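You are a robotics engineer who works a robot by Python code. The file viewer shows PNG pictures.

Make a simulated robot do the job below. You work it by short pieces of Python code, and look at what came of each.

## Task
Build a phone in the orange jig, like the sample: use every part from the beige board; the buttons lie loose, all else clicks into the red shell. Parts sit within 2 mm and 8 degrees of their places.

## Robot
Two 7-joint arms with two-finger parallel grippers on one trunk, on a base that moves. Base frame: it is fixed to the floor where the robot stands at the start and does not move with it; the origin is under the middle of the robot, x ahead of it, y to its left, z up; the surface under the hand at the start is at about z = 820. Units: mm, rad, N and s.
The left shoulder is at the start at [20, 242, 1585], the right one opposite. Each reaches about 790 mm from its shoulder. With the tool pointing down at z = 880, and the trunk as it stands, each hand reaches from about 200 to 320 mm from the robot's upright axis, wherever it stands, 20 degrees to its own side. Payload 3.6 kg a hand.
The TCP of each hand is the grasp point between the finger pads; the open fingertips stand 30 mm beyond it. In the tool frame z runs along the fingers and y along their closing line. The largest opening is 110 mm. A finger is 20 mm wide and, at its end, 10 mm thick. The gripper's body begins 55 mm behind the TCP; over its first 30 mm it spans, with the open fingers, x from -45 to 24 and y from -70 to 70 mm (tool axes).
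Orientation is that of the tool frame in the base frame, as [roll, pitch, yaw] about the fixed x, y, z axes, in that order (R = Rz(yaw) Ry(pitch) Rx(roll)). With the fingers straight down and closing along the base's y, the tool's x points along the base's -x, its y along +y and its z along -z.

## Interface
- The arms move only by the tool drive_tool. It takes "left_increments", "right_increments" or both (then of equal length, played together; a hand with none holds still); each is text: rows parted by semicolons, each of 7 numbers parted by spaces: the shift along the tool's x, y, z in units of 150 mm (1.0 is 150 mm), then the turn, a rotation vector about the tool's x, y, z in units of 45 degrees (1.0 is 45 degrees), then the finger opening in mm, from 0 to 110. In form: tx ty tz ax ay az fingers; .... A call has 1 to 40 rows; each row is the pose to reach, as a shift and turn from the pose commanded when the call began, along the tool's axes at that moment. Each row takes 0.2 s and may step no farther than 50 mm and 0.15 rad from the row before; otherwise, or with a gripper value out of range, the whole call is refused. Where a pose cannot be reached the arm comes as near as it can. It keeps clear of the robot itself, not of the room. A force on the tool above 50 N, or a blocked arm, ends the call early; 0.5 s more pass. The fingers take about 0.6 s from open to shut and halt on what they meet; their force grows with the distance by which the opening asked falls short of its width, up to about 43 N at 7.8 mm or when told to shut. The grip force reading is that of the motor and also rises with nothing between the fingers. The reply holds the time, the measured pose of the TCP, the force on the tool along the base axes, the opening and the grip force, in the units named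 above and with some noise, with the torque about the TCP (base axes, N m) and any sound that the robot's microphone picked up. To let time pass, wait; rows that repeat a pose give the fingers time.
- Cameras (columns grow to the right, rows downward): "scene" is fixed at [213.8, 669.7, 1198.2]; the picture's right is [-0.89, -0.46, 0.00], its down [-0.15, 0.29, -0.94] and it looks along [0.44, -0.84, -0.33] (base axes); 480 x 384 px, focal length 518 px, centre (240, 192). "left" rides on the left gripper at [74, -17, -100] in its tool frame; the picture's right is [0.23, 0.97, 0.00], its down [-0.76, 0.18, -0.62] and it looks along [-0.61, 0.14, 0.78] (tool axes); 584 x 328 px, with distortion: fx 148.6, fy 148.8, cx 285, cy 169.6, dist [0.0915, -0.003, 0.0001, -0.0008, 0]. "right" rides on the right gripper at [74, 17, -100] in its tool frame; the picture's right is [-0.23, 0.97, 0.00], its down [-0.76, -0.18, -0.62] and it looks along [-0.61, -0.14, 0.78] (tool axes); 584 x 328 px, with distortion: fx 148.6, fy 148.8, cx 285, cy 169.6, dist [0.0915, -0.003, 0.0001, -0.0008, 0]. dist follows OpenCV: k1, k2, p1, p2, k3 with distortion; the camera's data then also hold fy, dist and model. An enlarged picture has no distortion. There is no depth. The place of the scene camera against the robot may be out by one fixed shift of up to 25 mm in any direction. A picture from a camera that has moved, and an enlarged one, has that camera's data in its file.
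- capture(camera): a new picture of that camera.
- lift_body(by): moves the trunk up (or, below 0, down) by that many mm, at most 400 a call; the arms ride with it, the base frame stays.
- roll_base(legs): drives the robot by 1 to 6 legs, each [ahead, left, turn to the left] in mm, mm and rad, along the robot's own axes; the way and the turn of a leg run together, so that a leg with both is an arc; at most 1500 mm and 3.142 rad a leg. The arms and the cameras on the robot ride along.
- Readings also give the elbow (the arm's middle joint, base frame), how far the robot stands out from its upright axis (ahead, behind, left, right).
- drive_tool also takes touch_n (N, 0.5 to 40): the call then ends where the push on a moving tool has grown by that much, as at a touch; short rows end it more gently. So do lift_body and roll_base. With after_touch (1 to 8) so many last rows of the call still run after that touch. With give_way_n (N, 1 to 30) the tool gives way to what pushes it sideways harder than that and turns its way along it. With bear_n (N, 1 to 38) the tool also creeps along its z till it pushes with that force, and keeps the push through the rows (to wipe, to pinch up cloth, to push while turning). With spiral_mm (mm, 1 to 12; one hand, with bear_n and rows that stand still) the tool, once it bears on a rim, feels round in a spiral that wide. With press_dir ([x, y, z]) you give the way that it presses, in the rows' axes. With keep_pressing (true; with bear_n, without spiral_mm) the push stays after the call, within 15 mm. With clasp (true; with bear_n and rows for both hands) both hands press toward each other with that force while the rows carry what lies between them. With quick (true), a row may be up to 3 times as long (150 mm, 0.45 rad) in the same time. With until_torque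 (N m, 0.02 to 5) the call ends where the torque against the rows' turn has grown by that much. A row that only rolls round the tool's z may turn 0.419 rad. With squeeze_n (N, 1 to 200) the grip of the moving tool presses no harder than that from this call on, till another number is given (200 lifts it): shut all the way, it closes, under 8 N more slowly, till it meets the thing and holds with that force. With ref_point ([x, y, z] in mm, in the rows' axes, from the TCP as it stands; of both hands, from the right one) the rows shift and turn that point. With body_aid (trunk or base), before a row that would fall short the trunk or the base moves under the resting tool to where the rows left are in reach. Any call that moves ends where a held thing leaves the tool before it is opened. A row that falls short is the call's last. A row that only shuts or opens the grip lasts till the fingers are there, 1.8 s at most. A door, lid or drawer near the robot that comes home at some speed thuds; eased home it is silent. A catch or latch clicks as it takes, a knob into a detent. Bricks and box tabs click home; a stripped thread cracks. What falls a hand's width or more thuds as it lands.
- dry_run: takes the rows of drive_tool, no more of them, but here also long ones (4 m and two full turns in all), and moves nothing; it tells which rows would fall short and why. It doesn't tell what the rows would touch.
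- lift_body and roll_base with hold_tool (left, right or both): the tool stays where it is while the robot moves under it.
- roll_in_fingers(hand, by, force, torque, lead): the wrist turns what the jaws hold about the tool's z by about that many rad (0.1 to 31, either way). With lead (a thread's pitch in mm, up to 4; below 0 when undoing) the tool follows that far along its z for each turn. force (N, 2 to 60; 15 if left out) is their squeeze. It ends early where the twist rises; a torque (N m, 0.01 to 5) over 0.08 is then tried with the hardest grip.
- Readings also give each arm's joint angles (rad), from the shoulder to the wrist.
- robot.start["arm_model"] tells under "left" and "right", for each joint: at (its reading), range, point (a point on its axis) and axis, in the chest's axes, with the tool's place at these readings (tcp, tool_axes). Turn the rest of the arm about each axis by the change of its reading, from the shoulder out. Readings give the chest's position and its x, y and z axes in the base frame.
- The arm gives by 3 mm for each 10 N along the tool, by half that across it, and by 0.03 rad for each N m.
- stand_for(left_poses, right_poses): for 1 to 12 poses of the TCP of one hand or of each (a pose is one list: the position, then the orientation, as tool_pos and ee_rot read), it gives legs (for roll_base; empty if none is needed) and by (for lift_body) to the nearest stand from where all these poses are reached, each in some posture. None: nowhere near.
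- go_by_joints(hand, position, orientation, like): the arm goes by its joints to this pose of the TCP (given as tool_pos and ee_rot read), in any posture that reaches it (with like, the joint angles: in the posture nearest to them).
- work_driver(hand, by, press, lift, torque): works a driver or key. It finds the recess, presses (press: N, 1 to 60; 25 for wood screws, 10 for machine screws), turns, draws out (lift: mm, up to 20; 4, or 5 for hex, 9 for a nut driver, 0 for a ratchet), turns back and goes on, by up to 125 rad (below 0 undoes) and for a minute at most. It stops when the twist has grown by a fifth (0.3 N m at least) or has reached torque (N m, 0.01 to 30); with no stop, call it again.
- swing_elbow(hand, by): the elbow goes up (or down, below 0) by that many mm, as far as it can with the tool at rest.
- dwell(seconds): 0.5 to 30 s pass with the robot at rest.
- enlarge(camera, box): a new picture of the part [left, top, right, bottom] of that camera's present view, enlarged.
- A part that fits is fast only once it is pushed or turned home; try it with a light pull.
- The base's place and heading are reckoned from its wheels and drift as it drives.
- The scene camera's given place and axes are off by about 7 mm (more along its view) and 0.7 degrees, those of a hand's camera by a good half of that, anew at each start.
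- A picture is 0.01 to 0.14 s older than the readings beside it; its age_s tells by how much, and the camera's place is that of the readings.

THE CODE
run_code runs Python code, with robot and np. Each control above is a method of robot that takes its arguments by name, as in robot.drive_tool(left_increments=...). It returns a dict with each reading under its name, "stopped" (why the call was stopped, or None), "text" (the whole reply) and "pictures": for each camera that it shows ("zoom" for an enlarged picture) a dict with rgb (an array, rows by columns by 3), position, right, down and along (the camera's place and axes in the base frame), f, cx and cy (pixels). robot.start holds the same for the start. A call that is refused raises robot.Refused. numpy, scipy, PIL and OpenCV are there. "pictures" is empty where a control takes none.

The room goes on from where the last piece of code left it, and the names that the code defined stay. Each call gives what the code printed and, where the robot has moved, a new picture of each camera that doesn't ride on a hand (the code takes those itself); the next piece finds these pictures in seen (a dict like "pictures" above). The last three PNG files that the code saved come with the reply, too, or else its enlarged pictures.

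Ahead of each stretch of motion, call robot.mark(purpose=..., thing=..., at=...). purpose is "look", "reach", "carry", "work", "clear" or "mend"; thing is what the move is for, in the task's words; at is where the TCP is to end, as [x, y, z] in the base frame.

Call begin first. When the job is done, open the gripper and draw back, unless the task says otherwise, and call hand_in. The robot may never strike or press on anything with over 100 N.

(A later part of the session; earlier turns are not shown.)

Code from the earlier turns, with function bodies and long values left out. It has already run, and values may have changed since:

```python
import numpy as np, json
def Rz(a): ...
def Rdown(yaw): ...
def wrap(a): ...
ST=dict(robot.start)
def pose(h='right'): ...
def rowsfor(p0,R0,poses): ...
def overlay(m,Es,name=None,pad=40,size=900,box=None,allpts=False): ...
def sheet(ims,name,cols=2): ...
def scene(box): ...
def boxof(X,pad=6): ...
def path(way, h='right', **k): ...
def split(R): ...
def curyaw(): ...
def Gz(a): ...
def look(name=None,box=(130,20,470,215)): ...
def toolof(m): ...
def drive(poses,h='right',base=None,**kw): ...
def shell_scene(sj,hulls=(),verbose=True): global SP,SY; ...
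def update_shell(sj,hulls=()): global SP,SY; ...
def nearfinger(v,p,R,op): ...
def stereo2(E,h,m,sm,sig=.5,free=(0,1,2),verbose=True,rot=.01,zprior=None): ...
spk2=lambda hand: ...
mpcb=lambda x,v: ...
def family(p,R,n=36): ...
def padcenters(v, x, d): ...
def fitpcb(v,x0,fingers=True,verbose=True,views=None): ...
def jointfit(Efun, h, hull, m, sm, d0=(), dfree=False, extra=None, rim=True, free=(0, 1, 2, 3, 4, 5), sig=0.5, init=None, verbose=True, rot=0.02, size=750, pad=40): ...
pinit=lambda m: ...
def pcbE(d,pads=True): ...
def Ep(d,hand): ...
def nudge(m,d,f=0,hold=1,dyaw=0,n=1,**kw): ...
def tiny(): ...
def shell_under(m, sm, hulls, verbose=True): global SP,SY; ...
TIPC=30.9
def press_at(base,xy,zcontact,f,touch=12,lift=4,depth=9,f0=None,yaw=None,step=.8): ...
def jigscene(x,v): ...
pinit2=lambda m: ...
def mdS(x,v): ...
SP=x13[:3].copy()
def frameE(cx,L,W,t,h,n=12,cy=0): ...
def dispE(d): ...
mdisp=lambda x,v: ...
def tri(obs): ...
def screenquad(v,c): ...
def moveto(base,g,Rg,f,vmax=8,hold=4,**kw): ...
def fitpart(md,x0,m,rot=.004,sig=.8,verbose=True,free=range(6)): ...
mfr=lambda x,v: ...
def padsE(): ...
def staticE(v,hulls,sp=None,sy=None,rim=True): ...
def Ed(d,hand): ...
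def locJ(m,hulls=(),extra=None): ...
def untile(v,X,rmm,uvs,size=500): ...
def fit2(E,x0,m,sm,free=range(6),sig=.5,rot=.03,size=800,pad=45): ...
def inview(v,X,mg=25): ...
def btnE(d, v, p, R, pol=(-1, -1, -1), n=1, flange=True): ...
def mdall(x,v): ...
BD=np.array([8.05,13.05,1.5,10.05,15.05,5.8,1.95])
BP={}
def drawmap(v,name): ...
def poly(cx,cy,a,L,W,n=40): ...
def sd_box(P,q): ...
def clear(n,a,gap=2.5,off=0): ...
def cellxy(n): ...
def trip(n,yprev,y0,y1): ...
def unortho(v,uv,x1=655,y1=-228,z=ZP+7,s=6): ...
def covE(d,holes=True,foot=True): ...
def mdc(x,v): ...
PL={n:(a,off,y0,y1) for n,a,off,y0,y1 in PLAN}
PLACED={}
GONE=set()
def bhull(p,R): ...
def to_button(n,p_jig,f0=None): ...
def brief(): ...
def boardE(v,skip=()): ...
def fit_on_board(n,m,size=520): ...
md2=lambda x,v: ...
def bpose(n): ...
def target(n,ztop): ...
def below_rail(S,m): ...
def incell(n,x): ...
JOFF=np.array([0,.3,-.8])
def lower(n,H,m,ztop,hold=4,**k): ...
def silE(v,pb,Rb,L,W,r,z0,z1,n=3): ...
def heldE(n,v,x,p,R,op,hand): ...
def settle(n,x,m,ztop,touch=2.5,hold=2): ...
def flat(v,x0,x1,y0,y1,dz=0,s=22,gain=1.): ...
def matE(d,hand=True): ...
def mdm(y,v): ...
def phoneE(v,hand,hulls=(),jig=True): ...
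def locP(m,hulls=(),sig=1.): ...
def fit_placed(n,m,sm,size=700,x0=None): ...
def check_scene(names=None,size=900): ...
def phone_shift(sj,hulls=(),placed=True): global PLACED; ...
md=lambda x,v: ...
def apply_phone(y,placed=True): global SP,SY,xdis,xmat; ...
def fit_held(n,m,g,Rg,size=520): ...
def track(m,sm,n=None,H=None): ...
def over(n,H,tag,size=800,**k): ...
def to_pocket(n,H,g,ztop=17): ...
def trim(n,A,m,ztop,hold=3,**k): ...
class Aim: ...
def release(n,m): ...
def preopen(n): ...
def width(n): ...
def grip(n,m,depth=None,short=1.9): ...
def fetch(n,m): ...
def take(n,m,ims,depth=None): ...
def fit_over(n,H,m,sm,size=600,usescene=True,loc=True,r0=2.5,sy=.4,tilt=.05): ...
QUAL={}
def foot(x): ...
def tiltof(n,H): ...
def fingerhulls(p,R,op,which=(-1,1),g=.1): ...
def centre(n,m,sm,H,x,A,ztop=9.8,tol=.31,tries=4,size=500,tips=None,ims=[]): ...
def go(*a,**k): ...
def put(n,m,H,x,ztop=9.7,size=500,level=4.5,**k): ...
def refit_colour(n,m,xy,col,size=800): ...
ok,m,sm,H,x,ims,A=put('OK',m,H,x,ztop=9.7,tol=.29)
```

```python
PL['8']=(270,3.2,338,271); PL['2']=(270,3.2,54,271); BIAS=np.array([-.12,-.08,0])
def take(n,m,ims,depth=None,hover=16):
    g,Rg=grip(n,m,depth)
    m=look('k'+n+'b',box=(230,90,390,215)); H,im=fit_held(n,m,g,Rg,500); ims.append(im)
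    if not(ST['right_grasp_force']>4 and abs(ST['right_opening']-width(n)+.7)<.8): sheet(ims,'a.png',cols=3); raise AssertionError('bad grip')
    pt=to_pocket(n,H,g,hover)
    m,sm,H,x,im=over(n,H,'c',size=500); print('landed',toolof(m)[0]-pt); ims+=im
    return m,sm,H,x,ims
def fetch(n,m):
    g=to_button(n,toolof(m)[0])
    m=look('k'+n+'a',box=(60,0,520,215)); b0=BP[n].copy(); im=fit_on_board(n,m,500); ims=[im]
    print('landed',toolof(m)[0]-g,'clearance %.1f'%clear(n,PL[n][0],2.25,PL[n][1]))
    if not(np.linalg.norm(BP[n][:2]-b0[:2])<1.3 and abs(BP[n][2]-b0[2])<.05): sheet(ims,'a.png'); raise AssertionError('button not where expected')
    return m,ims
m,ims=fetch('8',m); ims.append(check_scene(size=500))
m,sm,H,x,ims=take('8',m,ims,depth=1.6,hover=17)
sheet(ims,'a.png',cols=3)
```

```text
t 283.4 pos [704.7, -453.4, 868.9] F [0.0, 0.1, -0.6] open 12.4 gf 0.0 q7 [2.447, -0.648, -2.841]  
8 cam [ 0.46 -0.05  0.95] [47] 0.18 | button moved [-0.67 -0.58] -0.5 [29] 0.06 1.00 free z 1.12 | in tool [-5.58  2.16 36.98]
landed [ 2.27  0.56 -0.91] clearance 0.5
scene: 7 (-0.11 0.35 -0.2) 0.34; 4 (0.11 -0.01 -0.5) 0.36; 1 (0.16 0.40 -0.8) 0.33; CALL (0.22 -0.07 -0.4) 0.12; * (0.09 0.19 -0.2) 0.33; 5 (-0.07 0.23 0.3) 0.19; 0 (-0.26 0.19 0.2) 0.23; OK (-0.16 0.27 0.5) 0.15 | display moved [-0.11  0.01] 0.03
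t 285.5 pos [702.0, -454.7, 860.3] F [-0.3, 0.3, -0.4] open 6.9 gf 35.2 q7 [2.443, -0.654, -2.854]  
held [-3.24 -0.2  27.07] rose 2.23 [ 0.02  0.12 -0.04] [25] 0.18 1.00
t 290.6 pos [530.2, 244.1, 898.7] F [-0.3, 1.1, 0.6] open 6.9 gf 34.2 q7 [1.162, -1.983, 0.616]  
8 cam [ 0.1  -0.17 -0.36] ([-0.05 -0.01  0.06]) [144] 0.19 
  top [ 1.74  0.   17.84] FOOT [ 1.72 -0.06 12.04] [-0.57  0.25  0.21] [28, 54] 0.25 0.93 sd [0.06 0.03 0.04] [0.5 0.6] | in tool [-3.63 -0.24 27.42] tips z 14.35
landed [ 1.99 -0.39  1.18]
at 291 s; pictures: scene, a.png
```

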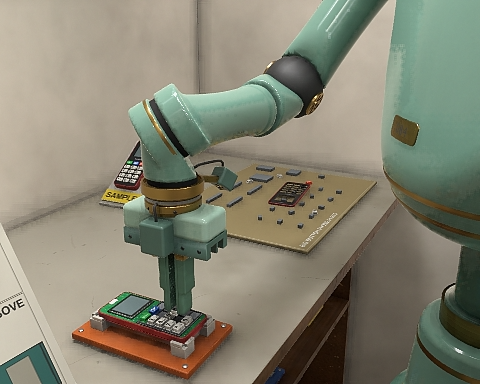

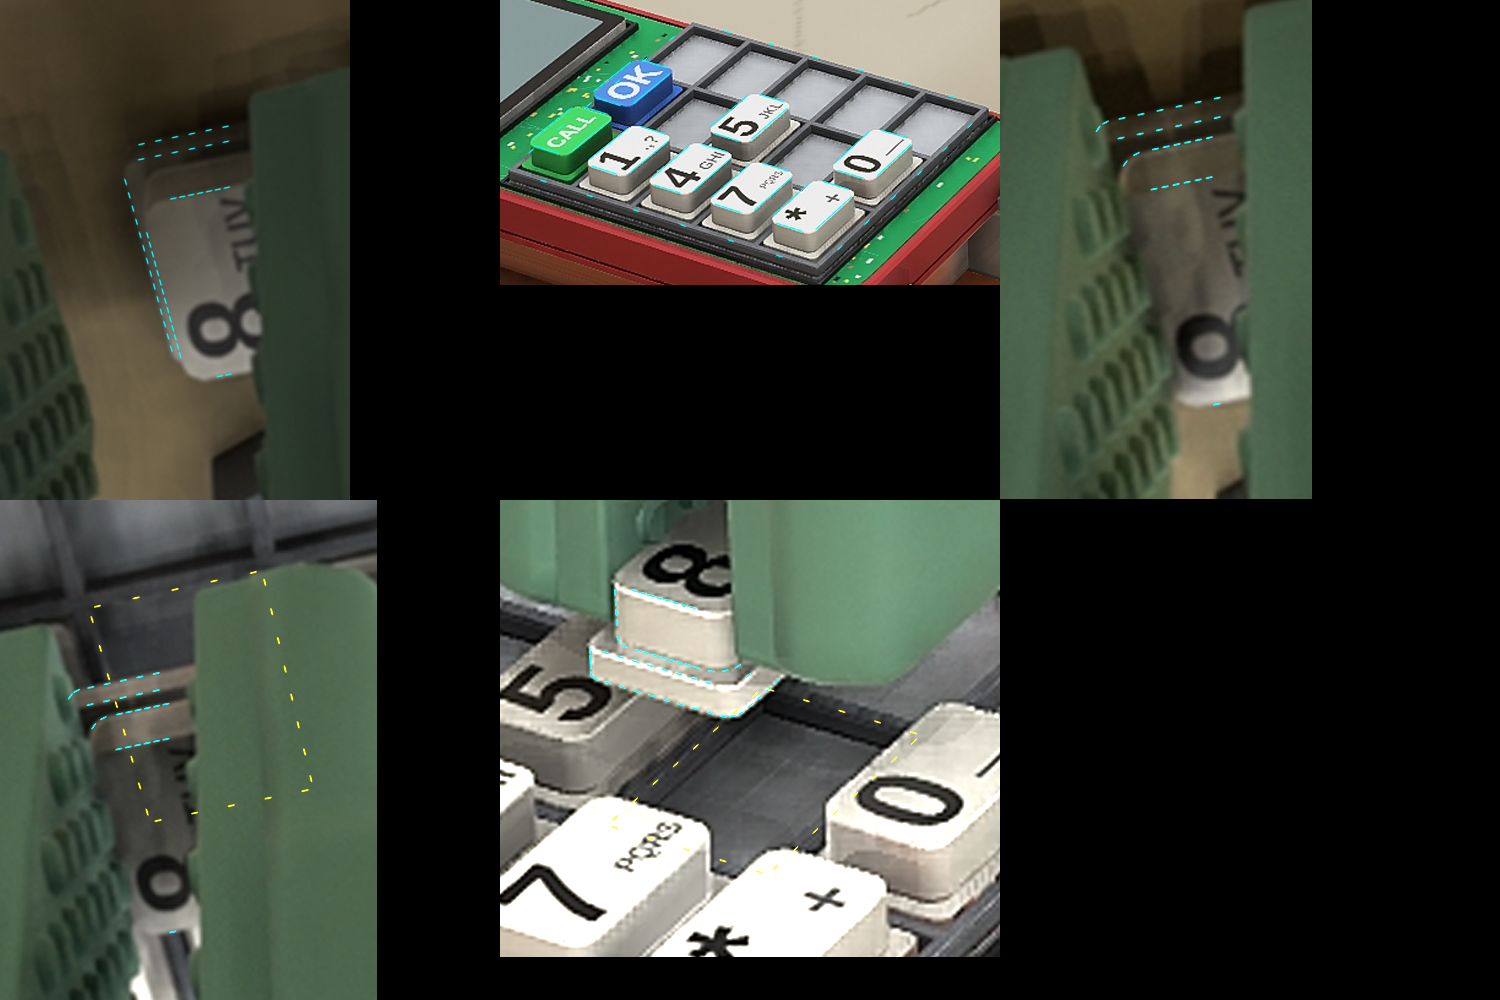

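```python
def centre(n,m,sm,H,x,A,ztop=9.8,tol=.31,tries=4,size=500,tips=None,ims=[]):
    f=ST['right_cmd_open']; goal=lambda z: target(n,z-BD[5])[0]
    for i in range(tries+1):
        d,an=incell(n,foot(x)); e=d[:2]-BIAS[:2]; tz=d[2]+BD[5]-(TIPC-H[0][2])
        if QUAL['inl']<.88 or QUAL['n'][0]<20: print('POOR FIT'); return False,m,sm,H,x,ims,A
        if max(abs(e[0])+.06*abs(an[2]),abs(e[1])+.05*abs(an[2]))<tol and d[2]<ztop-BD[5]+.9 and (tips is None or tz>tips): break
        if i==tries: print('NOT CENTRED'); return False,m,sm,H,x,ims,A
        p,R=toolof(m); dd=goal(ztop)-A.now(); k=np.linalg.norm(dd[:2]); z0=dd[2]
        if np.linalg.norm(dd)<.6:
            dd[2]=np.sqrt(.36-k*k)*(1 if dd[2]>0 else -1)
            if dd[2]-z0<-.3: dd[2]=-dd[2]
        A.c=A.c+dd; drive([(p+dd,R,f)]*4,base=(p,R)); print('trim',dd); brief(); x1=x
        m,sm,H,x,ims=over(n,H,'e%d'%i,size=size)
        if np.linalg.norm(x[:3]-x1[:3])>.12: A.see(foot(x))
    robot.mark(purpose="clear",thing="button "+n,at=toolof(m)[0].round(1).tolist())
    m,sm,x,im=release(n,m); ims=ims+im; d,an=incell(n,x); ok=abs(d[2]-6.85)<.4 and max(abs(d[:2]))<.65
    if ok: x[3:5]=0; x[2]=SP[2]+6.85; PLACED[n]=x.copy()
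    else: print('NOT SEATED')
    return ok,m,sm,H,x,ims,A
ok,m,sm,H,x,ims,A=put('8',m,H,x,ztop=7.7+TIPC-H[0][2],tol=.25,tips=7.0)
sheet(ims,'a.png')
```

```text
t 292.1 pos [528.7, 243.0, 891.7] F [0.3, 0.5, 0.0] open 6.9 gf 34.5 q7 [1.145, -1.965, 0.616]  
8 cam [-0.28 -0.16 -0.02] ([-0.11  0.03  0.08]) [129] 0.24 
  top [-0.14 -0.24 11.21] FOOT [-0.14 -0.34  5.41] [-0.99  0.   -0.35] [24, 54] 0.18 0.93 sd [0.06 0.02 0.04] [0.7 0.6] | in tool [-3.62 -0.2  27.45] tips z 7.77
trim [-0.01  0.19  0.57]
t 293.0 pos [528.7, 243.0, 891.7] F [-0.4, -0.3, -0.1] open 6.9 gf 34.3 q7 [1.145, -1.965, 0.616]  
8 cam [-0.23 -0.14 -0.04] ([-0.11  0.03  0.08]) [129] 0.24 
  top [-0.07 -0.23 11.25] FOOT [-0.07 -0.33  5.45] [-0.95 -0.04 -0.35] [24, 54] 0.17 0.93 sd [0.06 0.03 0.04] [0.7 0.6] | in tool [-3.62 -0.2  27.44] tips z 7.81
trim [ 0.   0.  -0.7]
t 293.9 pos [528.4, 246.3, 890.5] F [0.4, -0.2, -0.6] open 6.9 gf 34.6 q7 [1.141, -1.963, 0.614]  
8 cam [ 0.74 -1.26  0.03] ([-0.1   0.02  0.07]) [133] 0.24 
  top [-0.46  0.97 10.95] FOOT [-0.47  0.88  5.15] [-0.88  0.17 -0.27] [24, 46] 0.24 0.99 sd [0.06 0.03 0.05] [0.8 0.8] | in tool [-3.65 -0.21 27.48] tips z 7.54
trim [ 0.32 -0.67  0.1 ]
t 294.8 pos [527.7, 243.6, 891.0] F [-0.1, 0.0, 0.5] open 6.9 gf 34.8 q7 [1.141, -1.962, 0.613]  
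8 cam [1.18 0.3  0.26] ([-0.1   0.02  0.08]) [129] 0.25 
  top [ 0.09  0.21 10.51] FOOT [0.07 0.14 4.71] [-0.69  0.2  -0.31] [24, 46] 0.20 1.00 sd [0.06 0.03 0.05] [0.7 0.7] | in tool [-3.64 -0.18 27.47] tips z 7.09
t 295.6 pos [528.8, 245.3, 891.6] F [-0.7, 0.2, -0.7] open 12.8 gf 0.0 q7 [1.145, -1.965, 0.618]  
8 placed: in cell [0.   0.3  6.73] [-0.01 -0.03 -0.25] [51, 45] 0.10 0.99 sd [0.02 0.02 0.03]
at 296 s; pictures: scene, a.png
```

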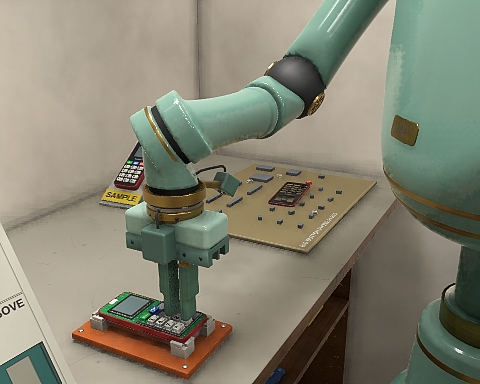

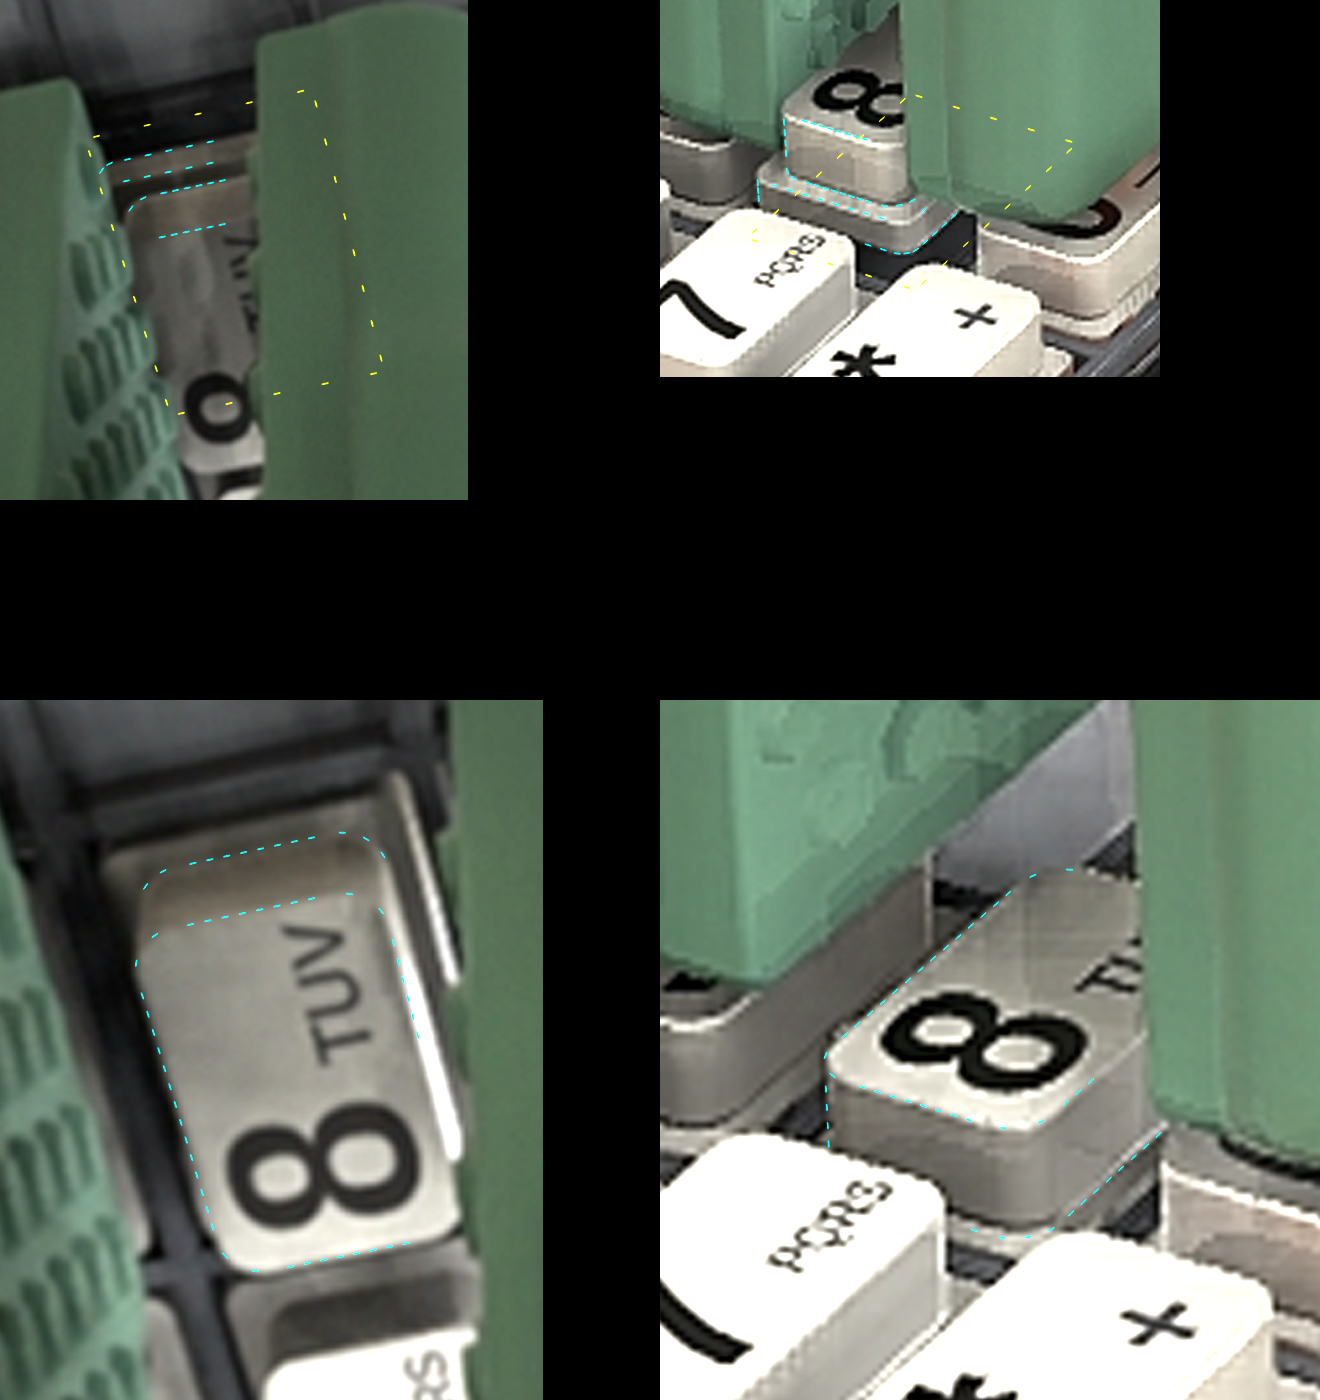

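```python
BIAS=np.array([-.1,-.17,0])
m,ims=fetch('2',m); ims.append(check_scene(size=500))
assert clear('2',270,2.25,3.2)>0.3
m,sm,H,x,ims=take('2',m,ims,depth=1.8,hover=17)
sheet(ims,'a.png',cols=3)
```

```text
t 303.3 pos [739.7, -340.7, 871.0] F [-0.2, -1.3, 0.6] open 12.8 gf 0.1 q7 [1.304, -1.627, 2.775]  
2 cam [ 0.76  0.27 -1.17] [261] 0.14 | button moved [-0.26  0.15] 0.3 [46] 0.31 1.00 free z 0.84 | in tool [-5.49 -1.19 36.74]
landed [ 1.97  1.36 -1.16] clearance 1.3
scene: 7 (-0.11 0.35 -0.2) 0.34; 4 (0.11 -0.01 -0.5) 0.33; 1 (0.16 0.39 -0.8) 0.33; CALL (0.22 -0.07 -0.4) 0.11; * (0.09 0.16 -0.2) 0.36; 5 (-0.06 0.23 0.4) 0.18; 0 (-0.26 0.19 0.2) 0.23; OK (-0.16 0.27 0.5) 0.14; 8 (-0.08 0.27 -0.7) 0.26 | display moved [-0.11  0.01] 0.03
t 305.2 pos [737.5, -343.3, 862.5] F [1.1, -0.1, -0.3] open 7.5 gf 7.6 q7 [1.288, -1.602, 2.752]  
held [-3.07 -0.19 29.18] rose -0.08 [ 0.05 -0.1  -0.09] [24] 0.24 1.00
t 312.9 pos [549.6, 242.3, 900.9] F [0.1, -0.6, -0.6] open 7.5 gf 7.9 q7 [1.176, -1.977, 0.578]  
2 cam [ 0.64 -0.56 -0.53] ([-0.05 -0.04  0.07]) [154] 0.14 
  top [-2.67 -2.21 18.9 ] FOOT [-2.68 -2.28 13.1 ] [-0.66  0.03  0.24] [31, 54] 0.18 0.98 sd [0.05 0.02 0.03] [0.4 0.6] | in tool [-3.05 -0.21 28.97] tips z 16.97
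landed [-2.46 -2.04  1.69]
at 313 s; pictures: scene, a.png
```

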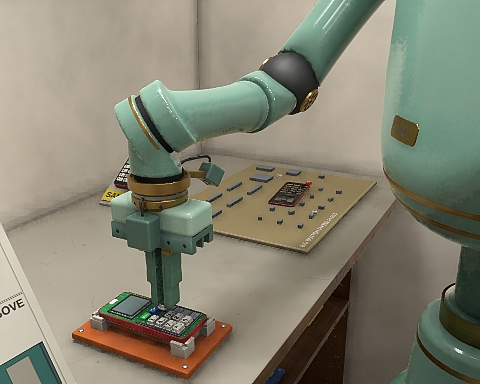

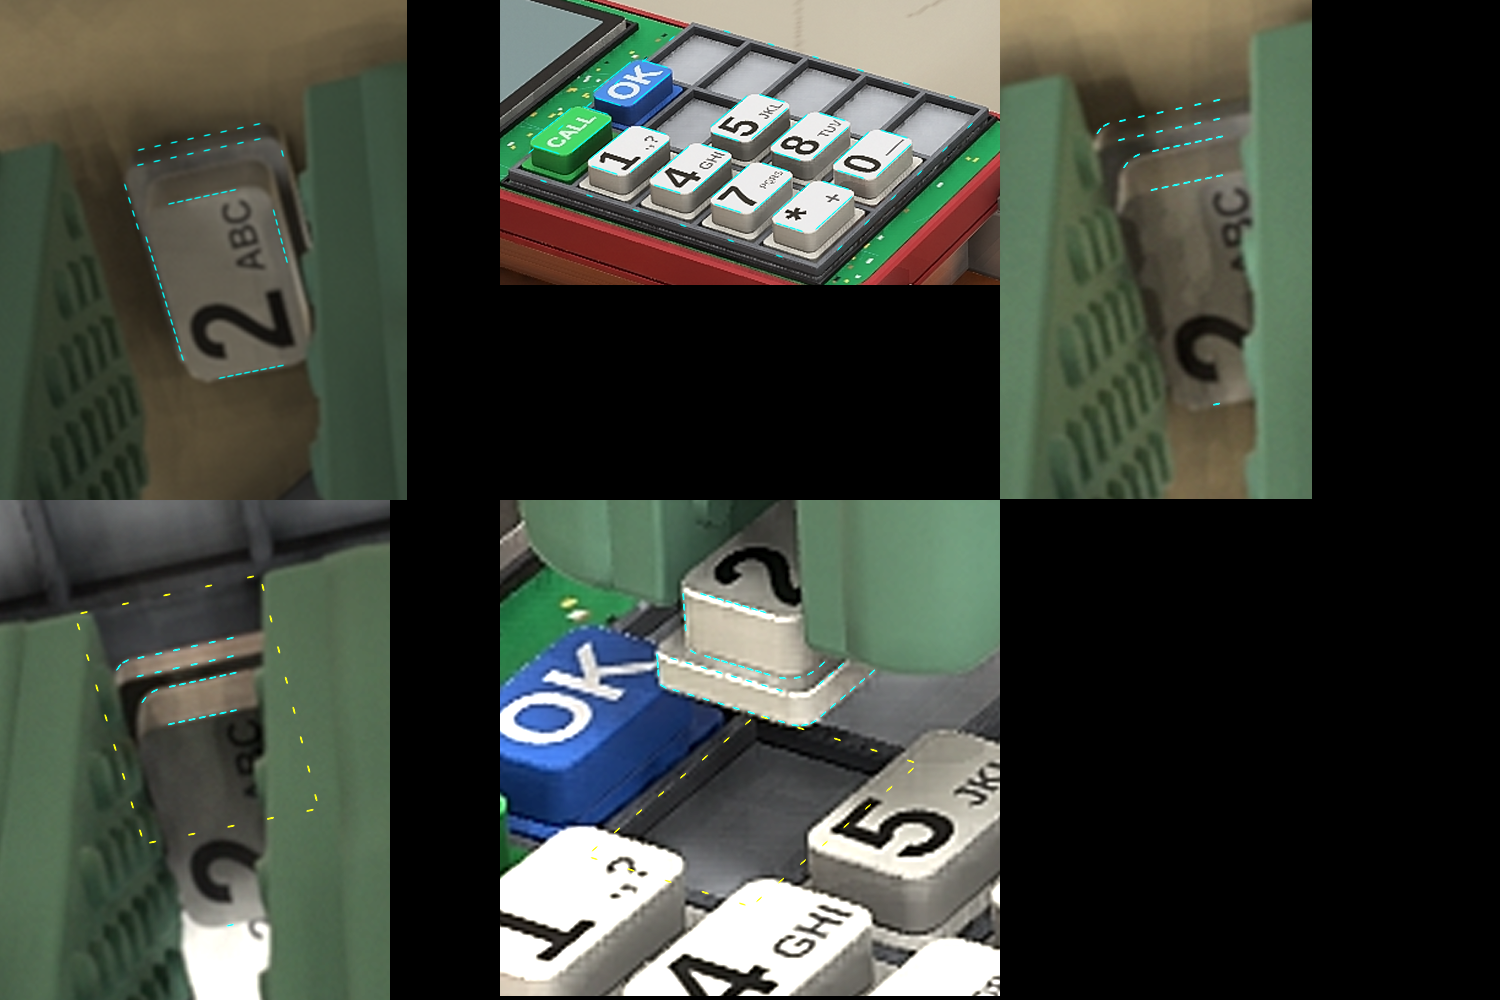

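```python
ok,m,sm,H,x,ims,A=put('2',m,H,x,ztop=7.9+TIPC-H[0][2],tol=.28,tips=7.0)
sheet(ims,'a.png')
```

```text
t 314.6 pos [552.3, 244.6, 891.8] F [-0.3, 0.7, 0.8] open 7.5 gf 8.3 q7 [1.15, -1.93, 0.539]  
2 cam [-0.21  0.51 -0.28] ([-0.05 -0.04  0.08]) [156] 0.23 
  top [-0.34  0.52  9.9 ] FOOT [-0.38  0.48  4.1 ] [-0.36  0.33  0.21] [32, 43] 0.22 1.00 sd [0.06 0.02 0.04] [0.5 0.8] | in tool [-3.08 -0.25 28.98] tips z 7.98
trim [ 0.25 -0.5  -0.22]
t 315.5 pos [552.3, 244.5, 891.7] F [0.9, -1.0, 0.2] open 7.5 gf 7.4 q7 [1.15, -1.93, 0.539]  
2 cam [-0.18  0.53 -0.22] ([-0.06 -0.05  0.09]) [156] 0.20 
  top [-0.31  0.43  9.85] FOOT [-0.32  0.38  4.05] [-0.44  0.12  0.22] [32, 43] 0.22 0.99 sd [0.05 0.02 0.04] [0.4 0.7] | in tool [-3.09 -0.25 28.99] tips z 7.95
trim [0.  0.  0.6]
t 316.4 pos [552.5, 245.1, 891.9] F [0.1, 0.6, -0.7] open 7.5 gf 8.1 q7 [1.154, -1.932, 0.541]  
2 cam [ 0.18 -1.22 -0.23] ([-0.06 -0.03  0.07]) [154] 0.20 
  top [ 0.27 -0.28 10.45] FOOT [ 0.2  -0.32  4.65] [-0.45  0.74  0.23] [32, 50] 0.21 0.97 sd [0.05 0.03 0.03] [0.4 0.7] | in tool [-3.07 -0.27 28.97] tips z 8.52
trim [-0.23  0.18 -0.66]
t 317.3 pos [552.5, 245.1, 892.0] F [0.5, 0.0, -0.4] open 7.5 gf 7.4 q7 [1.154, -1.932, 0.541]  
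2 cam [ 0.23 -1.26 -0.29] ([-0.05 -0.04  0.07]) [155] 0.20 
  top [ 0.29 -0.22 10.49] FOOT [ 0.23 -0.26  4.69] [-0.39  0.67  0.23] [32, 50] 0.19 0.98 sd [0.05 0.03 0.04] [0.4 0.7] | in tool [-3.07 -0.28 28.98] tips z 8.58
trim [0.  0.  0.6]
t 318.2 pos [552.5, 245.1, 892.0] F [0.0, 0.3, 0.0] open 7.5 gf 7.6 q7 [1.154, -1.934, 0.541]  
2 cam [ 0.24 -1.25 -0.28] ([-0.05 -0.04  0.07]) [155] 0.20 
  top [ 0.29 -0.23 10.49] FOOT [ 0.23 -0.27  4.69] [-0.37  0.6   0.24] [32, 50] 0.21 0.97 sd [0.05 0.03 0.03] [0.4 0.7] | in tool [-3.08 -0.27 28.98] tips z 8.57
NOT CENTRED
at 318 s; pictures: scene, a.png
```

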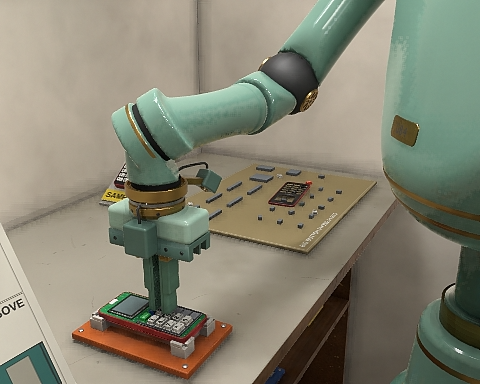

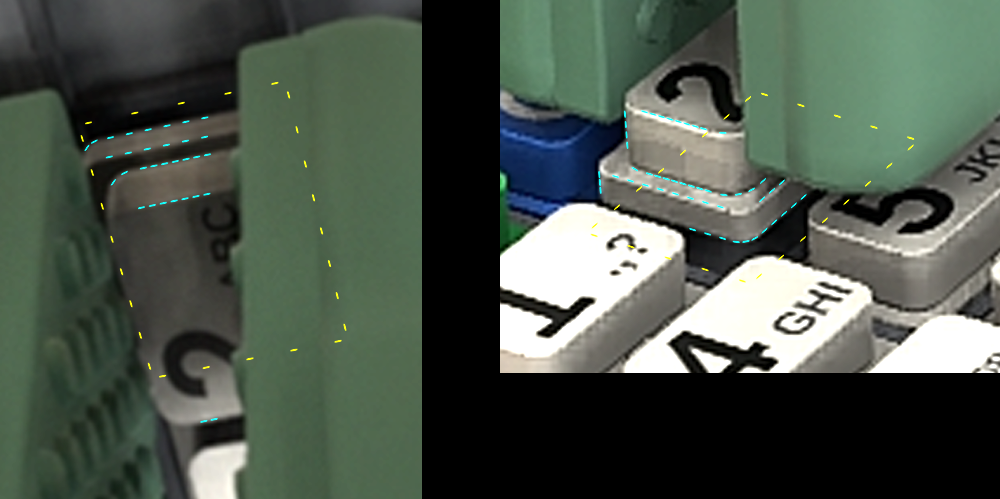

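```python
BIAS=np.array([-.04,-.18,0])
ok,m,sm,H,x,ims,A=centre('2',m,sm,H,x,A,ztop=10.2,tol=.31,tries=0,tips=7.0)
sheet(ims,'a.png')
```

```text
t 319.0 pos [552.2, 244.3, 892.7] F [-0.2, 0.4, 0.7] open 12.5 gf 0.0 q7 [1.152, -1.934, 0.543]  
2 placed: in cell [ 0.09 -0.12  6.71] [-0.07 -0.03  0.19] [47, 42] 0.18 0.98 sd [0.03 0.03 0.04]
at 319 s; pictures: scene, a.png
```

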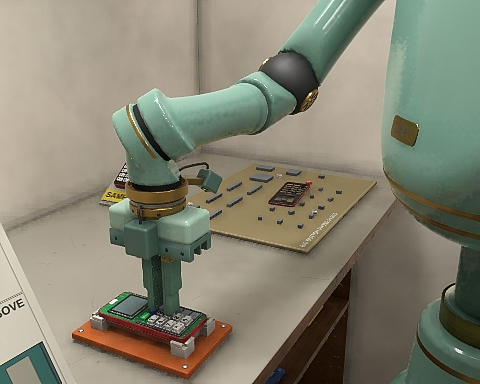

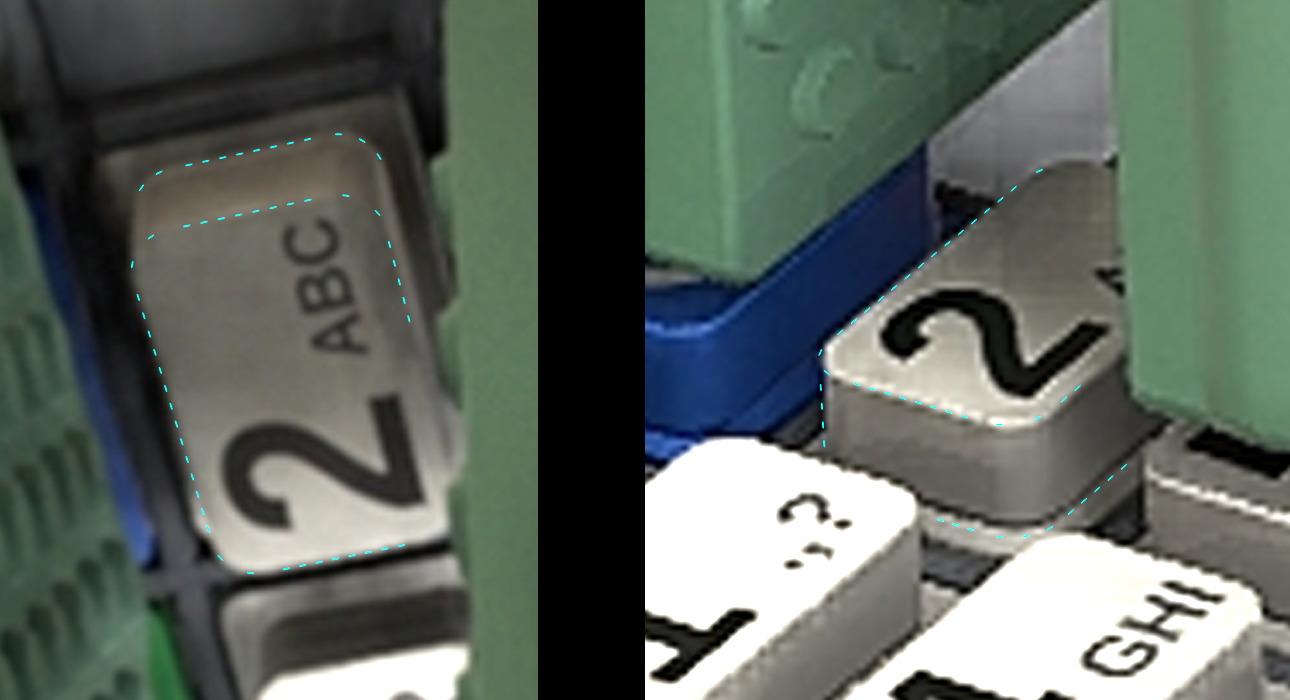

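```python
def centre(n,m,sm,H,x,A,ztop=9.8,tol=.31,tries=3,size=500,tips=None,ims=[]):
    f=ST['right_cmd_open']; goal=lambda z: target(n,z-BD[5])[0]
    for i in range(tries+1):
        d,an=incell(n,foot(x)); e=d[:2]-BIAS[:2]; tz=d[2]+BD[5]-(TIPC-H[0][2])
        if QUAL['inl']<.88 or QUAL['n'][0]<20: print('POOR FIT'); return False,m,sm,H,x,ims,A
        if max(abs(e[0])+.05*abs(an[2]),abs(e[1])+.04*abs(an[2]))<tol and d[2]<ztop-BD[5]+1.1 and (tips is None or tz>tips): break
        if i==tries: print('NOT CENTRED'); return False,m,sm,H,x,ims,A
        # a slight roll goes with the trim, to get past the arm's dead band
        p,R=toolof(m); dd=goal(ztop)-A.now(); Rn=Rz(np.radians(-.65 if an[2]>0 else .65))@R; q=p+dd+(R-Rn)@H[0]
        A.c=A.c+dd; drive([(q,Rn,f)]*4,base=(p,R)); print('trim',dd); brief(); x1=x
        m,sm,H,x,ims=over(n,H,'e%d'%i,size=size)
        if np.linalg.norm(x[:3]-x1[:3])>.15: A.see(foot(x))
    robot.mark(purpose="clear",thing="button "+n,at=toolof(m)[0].round(1).tolist())
    m,sm,x,im=release(n,m); ims=ims+im; d,an=incell(n,x); ok=abs(d[2]-6.85)<.4 and max(abs(d[:2]))<.65
    if ok: x[3:5]=0; x[2]=SP[2]+6.85; PLACED[n]=x.copy()
    else: print('NOT SEATED')
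    return ok,m,sm,H,x,ims,A
b0=BP['END'].copy(); g=to_button('END',toolof(m)[0])
m=look('kENDa',box=(60,0,520,215)); im=fit_on_board('END',m,600); print('landed',toolof(m)[0]-g,BP['END'])
im2=refit_colour('END',m,b0[:2],(-.5,1,.5),600)
sheet([im,im2,check_scene(size=600)],'a.png',cols=3)
```

```text
t 323.9 pos [607.4, -399.3, 868.4] F [0.2, -0.7, 0.3] open 12.5 gf 0.1 q7 [0.567, 0.044, 0.777]  
END cam [-1.35  0.59  0.16] [168] 0.21 | button moved [-0.21 -1.06] -2.0 [52] 0.29 0.96 free z -0.50 | in tool [-0.33 -1.69 36.85]
landed [-1.12  0.86 -1.06] [ 609.09 -399.36   -0.62]
END [ 609.27 -399.5 ] -33.79022942592684 [60] 0.189497678682326 1.0 in tool [-0.32 -1.92 36.85]
scene: 7 (-0.11 0.35 -0.2) 0.35; 4 (0.11 -0.02 -0.4) 0.34; 1 (0.16 0.38 -0.8) 0.32; CALL (0.22 -0.07 -0.4) 0.12; * (0.10 0.15 -0.2) 0.36; 5 (-0.04 0.22 0.2) 0.18; 0 (-0.26 0.19 0.2) 0.22; OK (-0.17 0.27 0.5) 0.15; 8 (-0.08 0.27 -0.6) 0.23; 2 (-0.07 -0.14 0.2) 0.16 | display moved [-0.11  0.01] 0.03
at 324 s; pictures: scene, a.png
```

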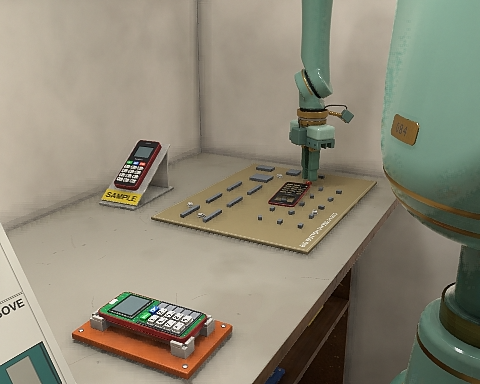

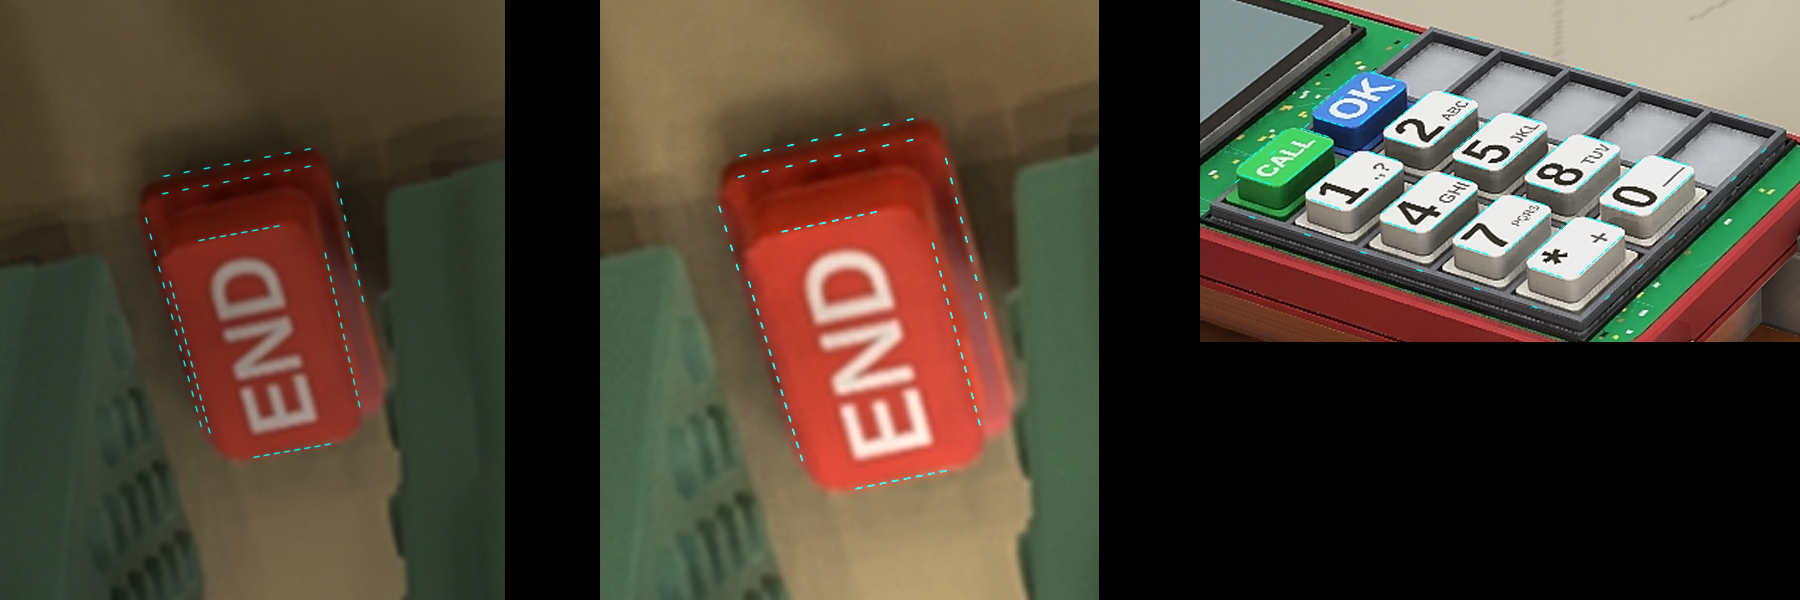

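```python
m,sm,H,x,ims=take('END',m,[],depth=2.0,hover=16.5); print(ST['right_elbow'],ST['right_joint angles'])
sheet(ims,'a.png',cols=3)
```

```text
t 327.3 pos [608.7, -400.8, 860.3] F [0.3, 0.1, 2.0] open 6.9 gf 33.0 q7 [-1.353, 0.155, 2.506]  
held [-1.55 -0.11 29.21] rose -0.31 [ 0.02  0.01 -0.04] [27] 0.23 1.00
NOT MOVED right hand would fall short: row 7, 8, 9, 10, 11, 12, 13, 14, 15, 16, 17, 18 (row 7: joint 1 at its end (1 is at the shoulder); short by 23.0 mm and 0.017 rad; another posture of the arm reaches the last pose; with body_aid the robot looks for a place from which the rows are in reach)
Traceback (most recent call last):
  File "code185", line 1, in <module>
    m,sm,H,x,ims=take('END',m,[],depth=2.0,hover=16.5); print(ST['right_elbow'],ST['right_joint angles'])
                 ~~~~^^^^^^^^^^^^^^^^^^^^^^^^^^^^^^^^^
  File "code179", line 6, in take
    pt=to_pocket(n,H,g,hover)
  File "code150", line 4, in to_pocket
    P,yy=travel(pt,Rt,np.radians(y1),ST['right_cmd_open'],start=base); go(P,yy,base=base,hold=5); brief(); GONE.add(n); return pt
                                                                       ~~^^^^^^^^^^^^^^^^^^^^^^^
  File "code170", line 3, in go
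    ok=_go(*a,**k); assert ok,'path not in reach'; assert not ST['stopped'],ST['stopped']; return ok
                           ^^
AssertionError: path not in reach
at 327 s; pictures: scene, 3912_zoom.png, 3913_zoom.png, 3914_zoom.png
```

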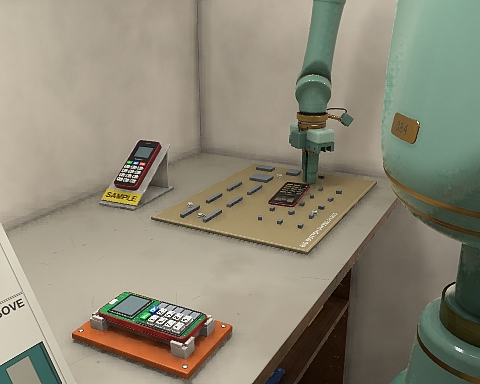

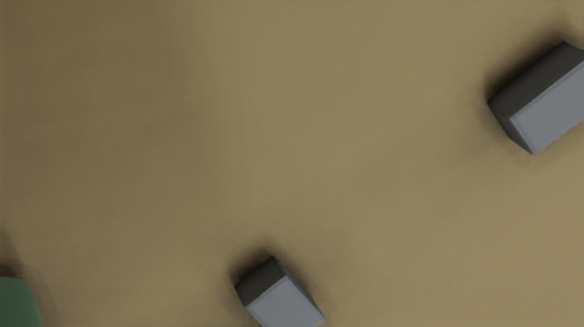

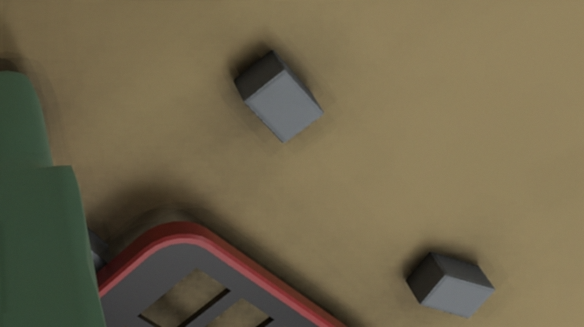

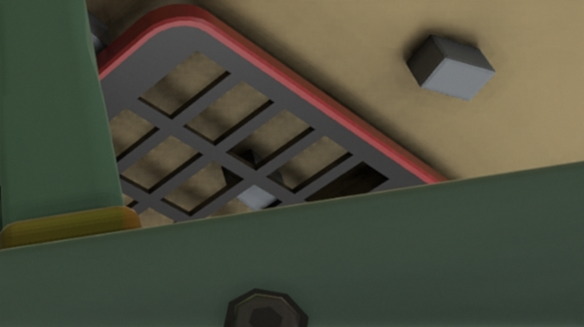

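```python
print(ST['right_joint angles'],ST['right_elbow'],ST['right_ee_rot'],ST['right_tool_pos'])
n='END'; a,off,_,_=PL[n]; pb,Rb=bpose(n); Rg=Rb@Gz(np.radians(a)); g=pb+Rg[:,0]*off+[0,0,TIPC-2]
m=look('kENDb',box=(230,90,390,215)); H,im=fit_held(n,m,g,Rg,700)
sm=scene(boxof(np.array([g-[15,15,36],g+[15,15,-10]])))
sheet([im,overlay(sm,btnE(BD,sm,*bpose(n)),size=700,pad=30)],'a.png')
pb,Rb=target(n,16.5); Rt=Rb@Gz(np.radians(a)); pt=pb-Rt@H[0]; base=(g+JOFF,pose()[1]); f=ST['right_cmd_open']
def via(ws):
    y0=curyaw(); y1=np.radians(271); y1=y1+wrap(split(Rt)[1]-y1); W=[(base[0]+[0,0,22],base[1],f)]
    for q,s in ws: W.append((np.array(q,float),Rdown(y0+(y1-y0)*s),f))
    W+=[(pt+[0,0,14],Rt,f),(pt,Rt,f)]
    return path(W,start=base,vmax=44,round_mm=12,ramp=2.5),y1
for ws in ([((660,-330,900),.1)],[((700,-330,900),.1)],[((720,-380,890),0)],[((620,-340,960),.1)],[((560,-330,900),.1)],[((540,-380,900),0)],[((610,-300,890),-.5)],[((610,-300,890),.6)]):
    P,y1=via(ws); t=robot.dry_run(right_increments=rowsfor(*base,P))['text']; print(ws,len(P),t[:200])
```

```text
[-0.85, 1.6, -0.552, 1.555, -1.353, 0.155, 2.506] [554.5, -391.5, 1337.1] [-3.139, 0.002, -2.154] [608.7, -400.8, 860.3]
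held [-1.55 -0.1  29.22] rose -0.32 [ 0.01  0.   -0.03] [26] 0.21 1.00
[((660, -330, 900), 0.1)] 19 every row is in reach
[((700, -330, 900), 0.1)] 20 every row is in reach
[((720, -380, 890), 0)] 21 every row is in reach
[((620, -340, 960), 0.1)] 19 right hand would fall short: row 10, 11, 12, 13, 14, 15, 16, 17, 18, 19 (row 10: joint 1 at its end (1 is at the shoulder); short by 44.0 mm and 0.035 rad; another posture of the arm reaches the last 
[((560, -330, 900), 0.1)] 19 every row is in reach
[((540, -380, 900), 0)] 19 every row is in reach
[((610, -300, 890), -0.5)] 18 every row is in reach
[((610, -300, 890), 0.6)] 19 every row is in reach
at 327 s; pictures: scene, a.png
```

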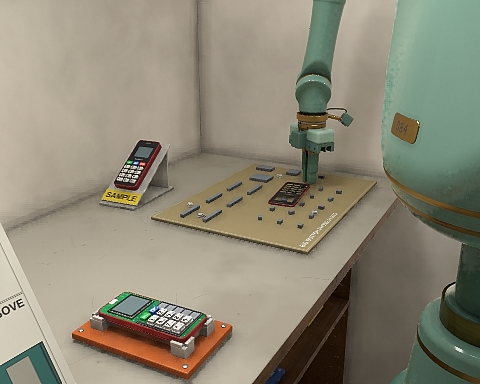

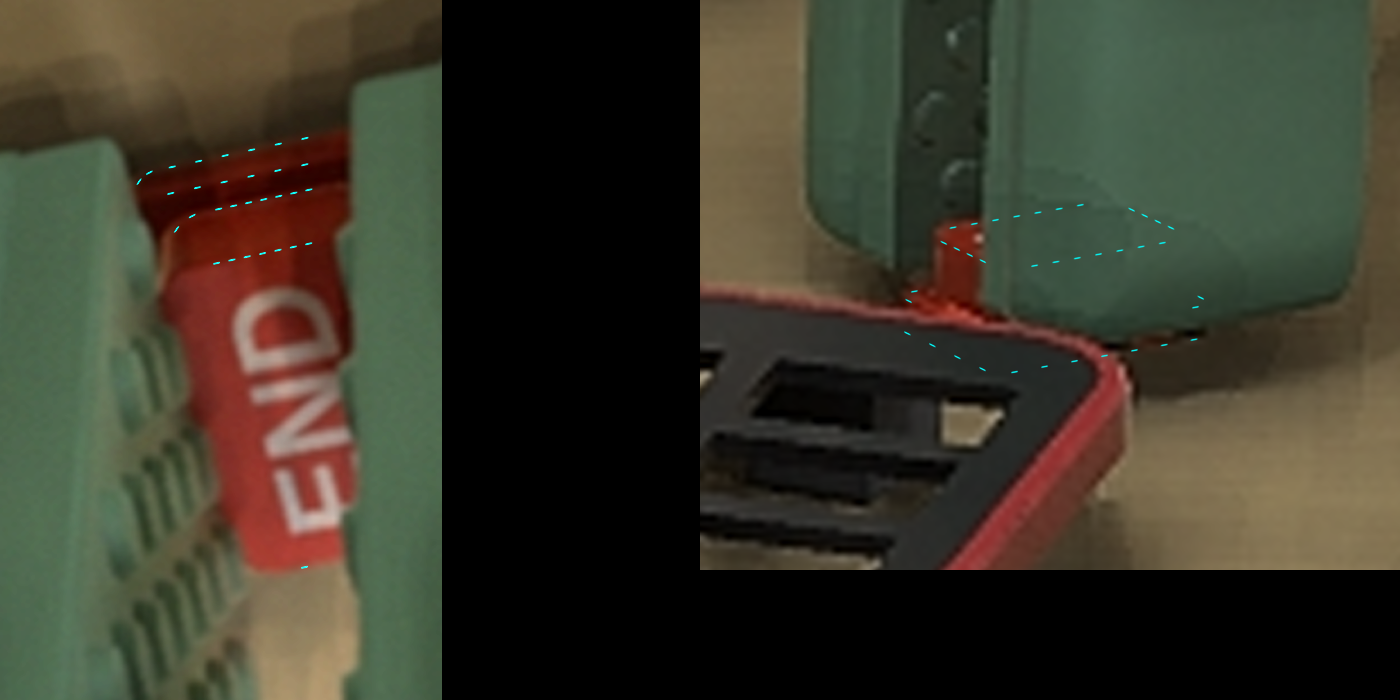

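```python
for ws in ([((630,-330,900),.1)],[((660,-330,900),.1)],[((700,-330,900),.1)],[((720,-380,890),0)],[((560,-330,900),.1)],[((540,-380,900),0)],[((610,-300,890),-.5)],[((610,-300,890),.6)],[((610,-300,890),.15)]):
    P,y1=via(ws); T=[(pt+[0,0,20],Rdown(y1+np.radians(k)),f) for k in(30,60,90,120,150)]
    t=robot.dry_run(right_increments=rowsfor(*base,P+T))['text']; print(ws,len(P),t[:160])
tiny()
```

```text
[((630, -330, 900), 0.1)] 18 right hand would fall short: row 7, 8, 9, 10, 11, 12, 13, 14, 15, 16, 17, 18, 19, 20, 21, 22, 23 (row 7: joint 1 at its end (1 is at the shoulder); short by 44.
[((660, -330, 900), 0.1)] 19 every row is in reach
[((700, -330, 900), 0.1)] 20 every row is in reach
[((720, -380, 890), 0)] 21 every row is in reach
[((560, -330, 900), 0.1)] 19 every row is in reach
[((540, -380, 900), 0)] 19 every row is in reach
[((610, -300, 890), -0.5)] 18 every row is in reach
[((610, -300, 890), 0.6)] 19 every row is in reach
[((610, -300, 890), 0.15)] 18 every row is in reach
at 327 s; pictures: scene, a.png
```

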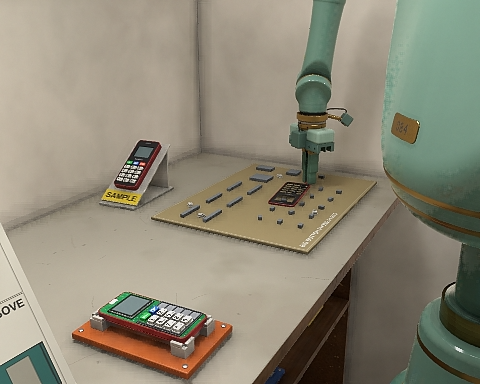

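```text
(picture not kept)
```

```python
P,y1=via([((562,-325,900),.1)])
T=[(pt+[0,0,20],Rdown(y1+np.radians(k)),f) for k in(30,60,90,120,150)]
assert 'every row' in robot.dry_run(right_increments=rowsfor(*base,P+T))['text']
robot.mark(purpose="carry",thing="button END",at=(pt-[0,0,7]).round(1).tolist())
go(P,y1,base=base,hold=5); brief(); GONE.add('END'); print(ST['right_joint angles'],ST['right_elbow'])
m,sm,H,x,ims=over('END',H,'c',size=800); print('landed',toolof(m)[0]-pt)
sheet(ims,'a.png')
```

```text
t 329.4 pos [563.9, -220.8, 905.0] F [1.1, 0.0, 0.1] open 6.7 gf 32.1 q7 [0.829, -0.728, 0.805]  
[-1.117, 1.676, -0.056, 2.147, 0.829, -0.728, 0.805] [577.5, -372.1, 1340.2]
END cam [0. 0. 0.] ([0. 0. 0.]) [] 0.00 
  top [  -6.6  -449.79   22.72] FOOT [  -6.61 -449.78   16.92] [  0.09   0.18 -25.1 ] [31] 0.18 0.97 sd [0.24 0.29 0.65] [0.7 1.1] | in tool [-2.08 -0.28 29.57] tips z 21.38
landed [  -0.47 -449.95    6.57]
at 329 s; pictures: scene, a.png
```

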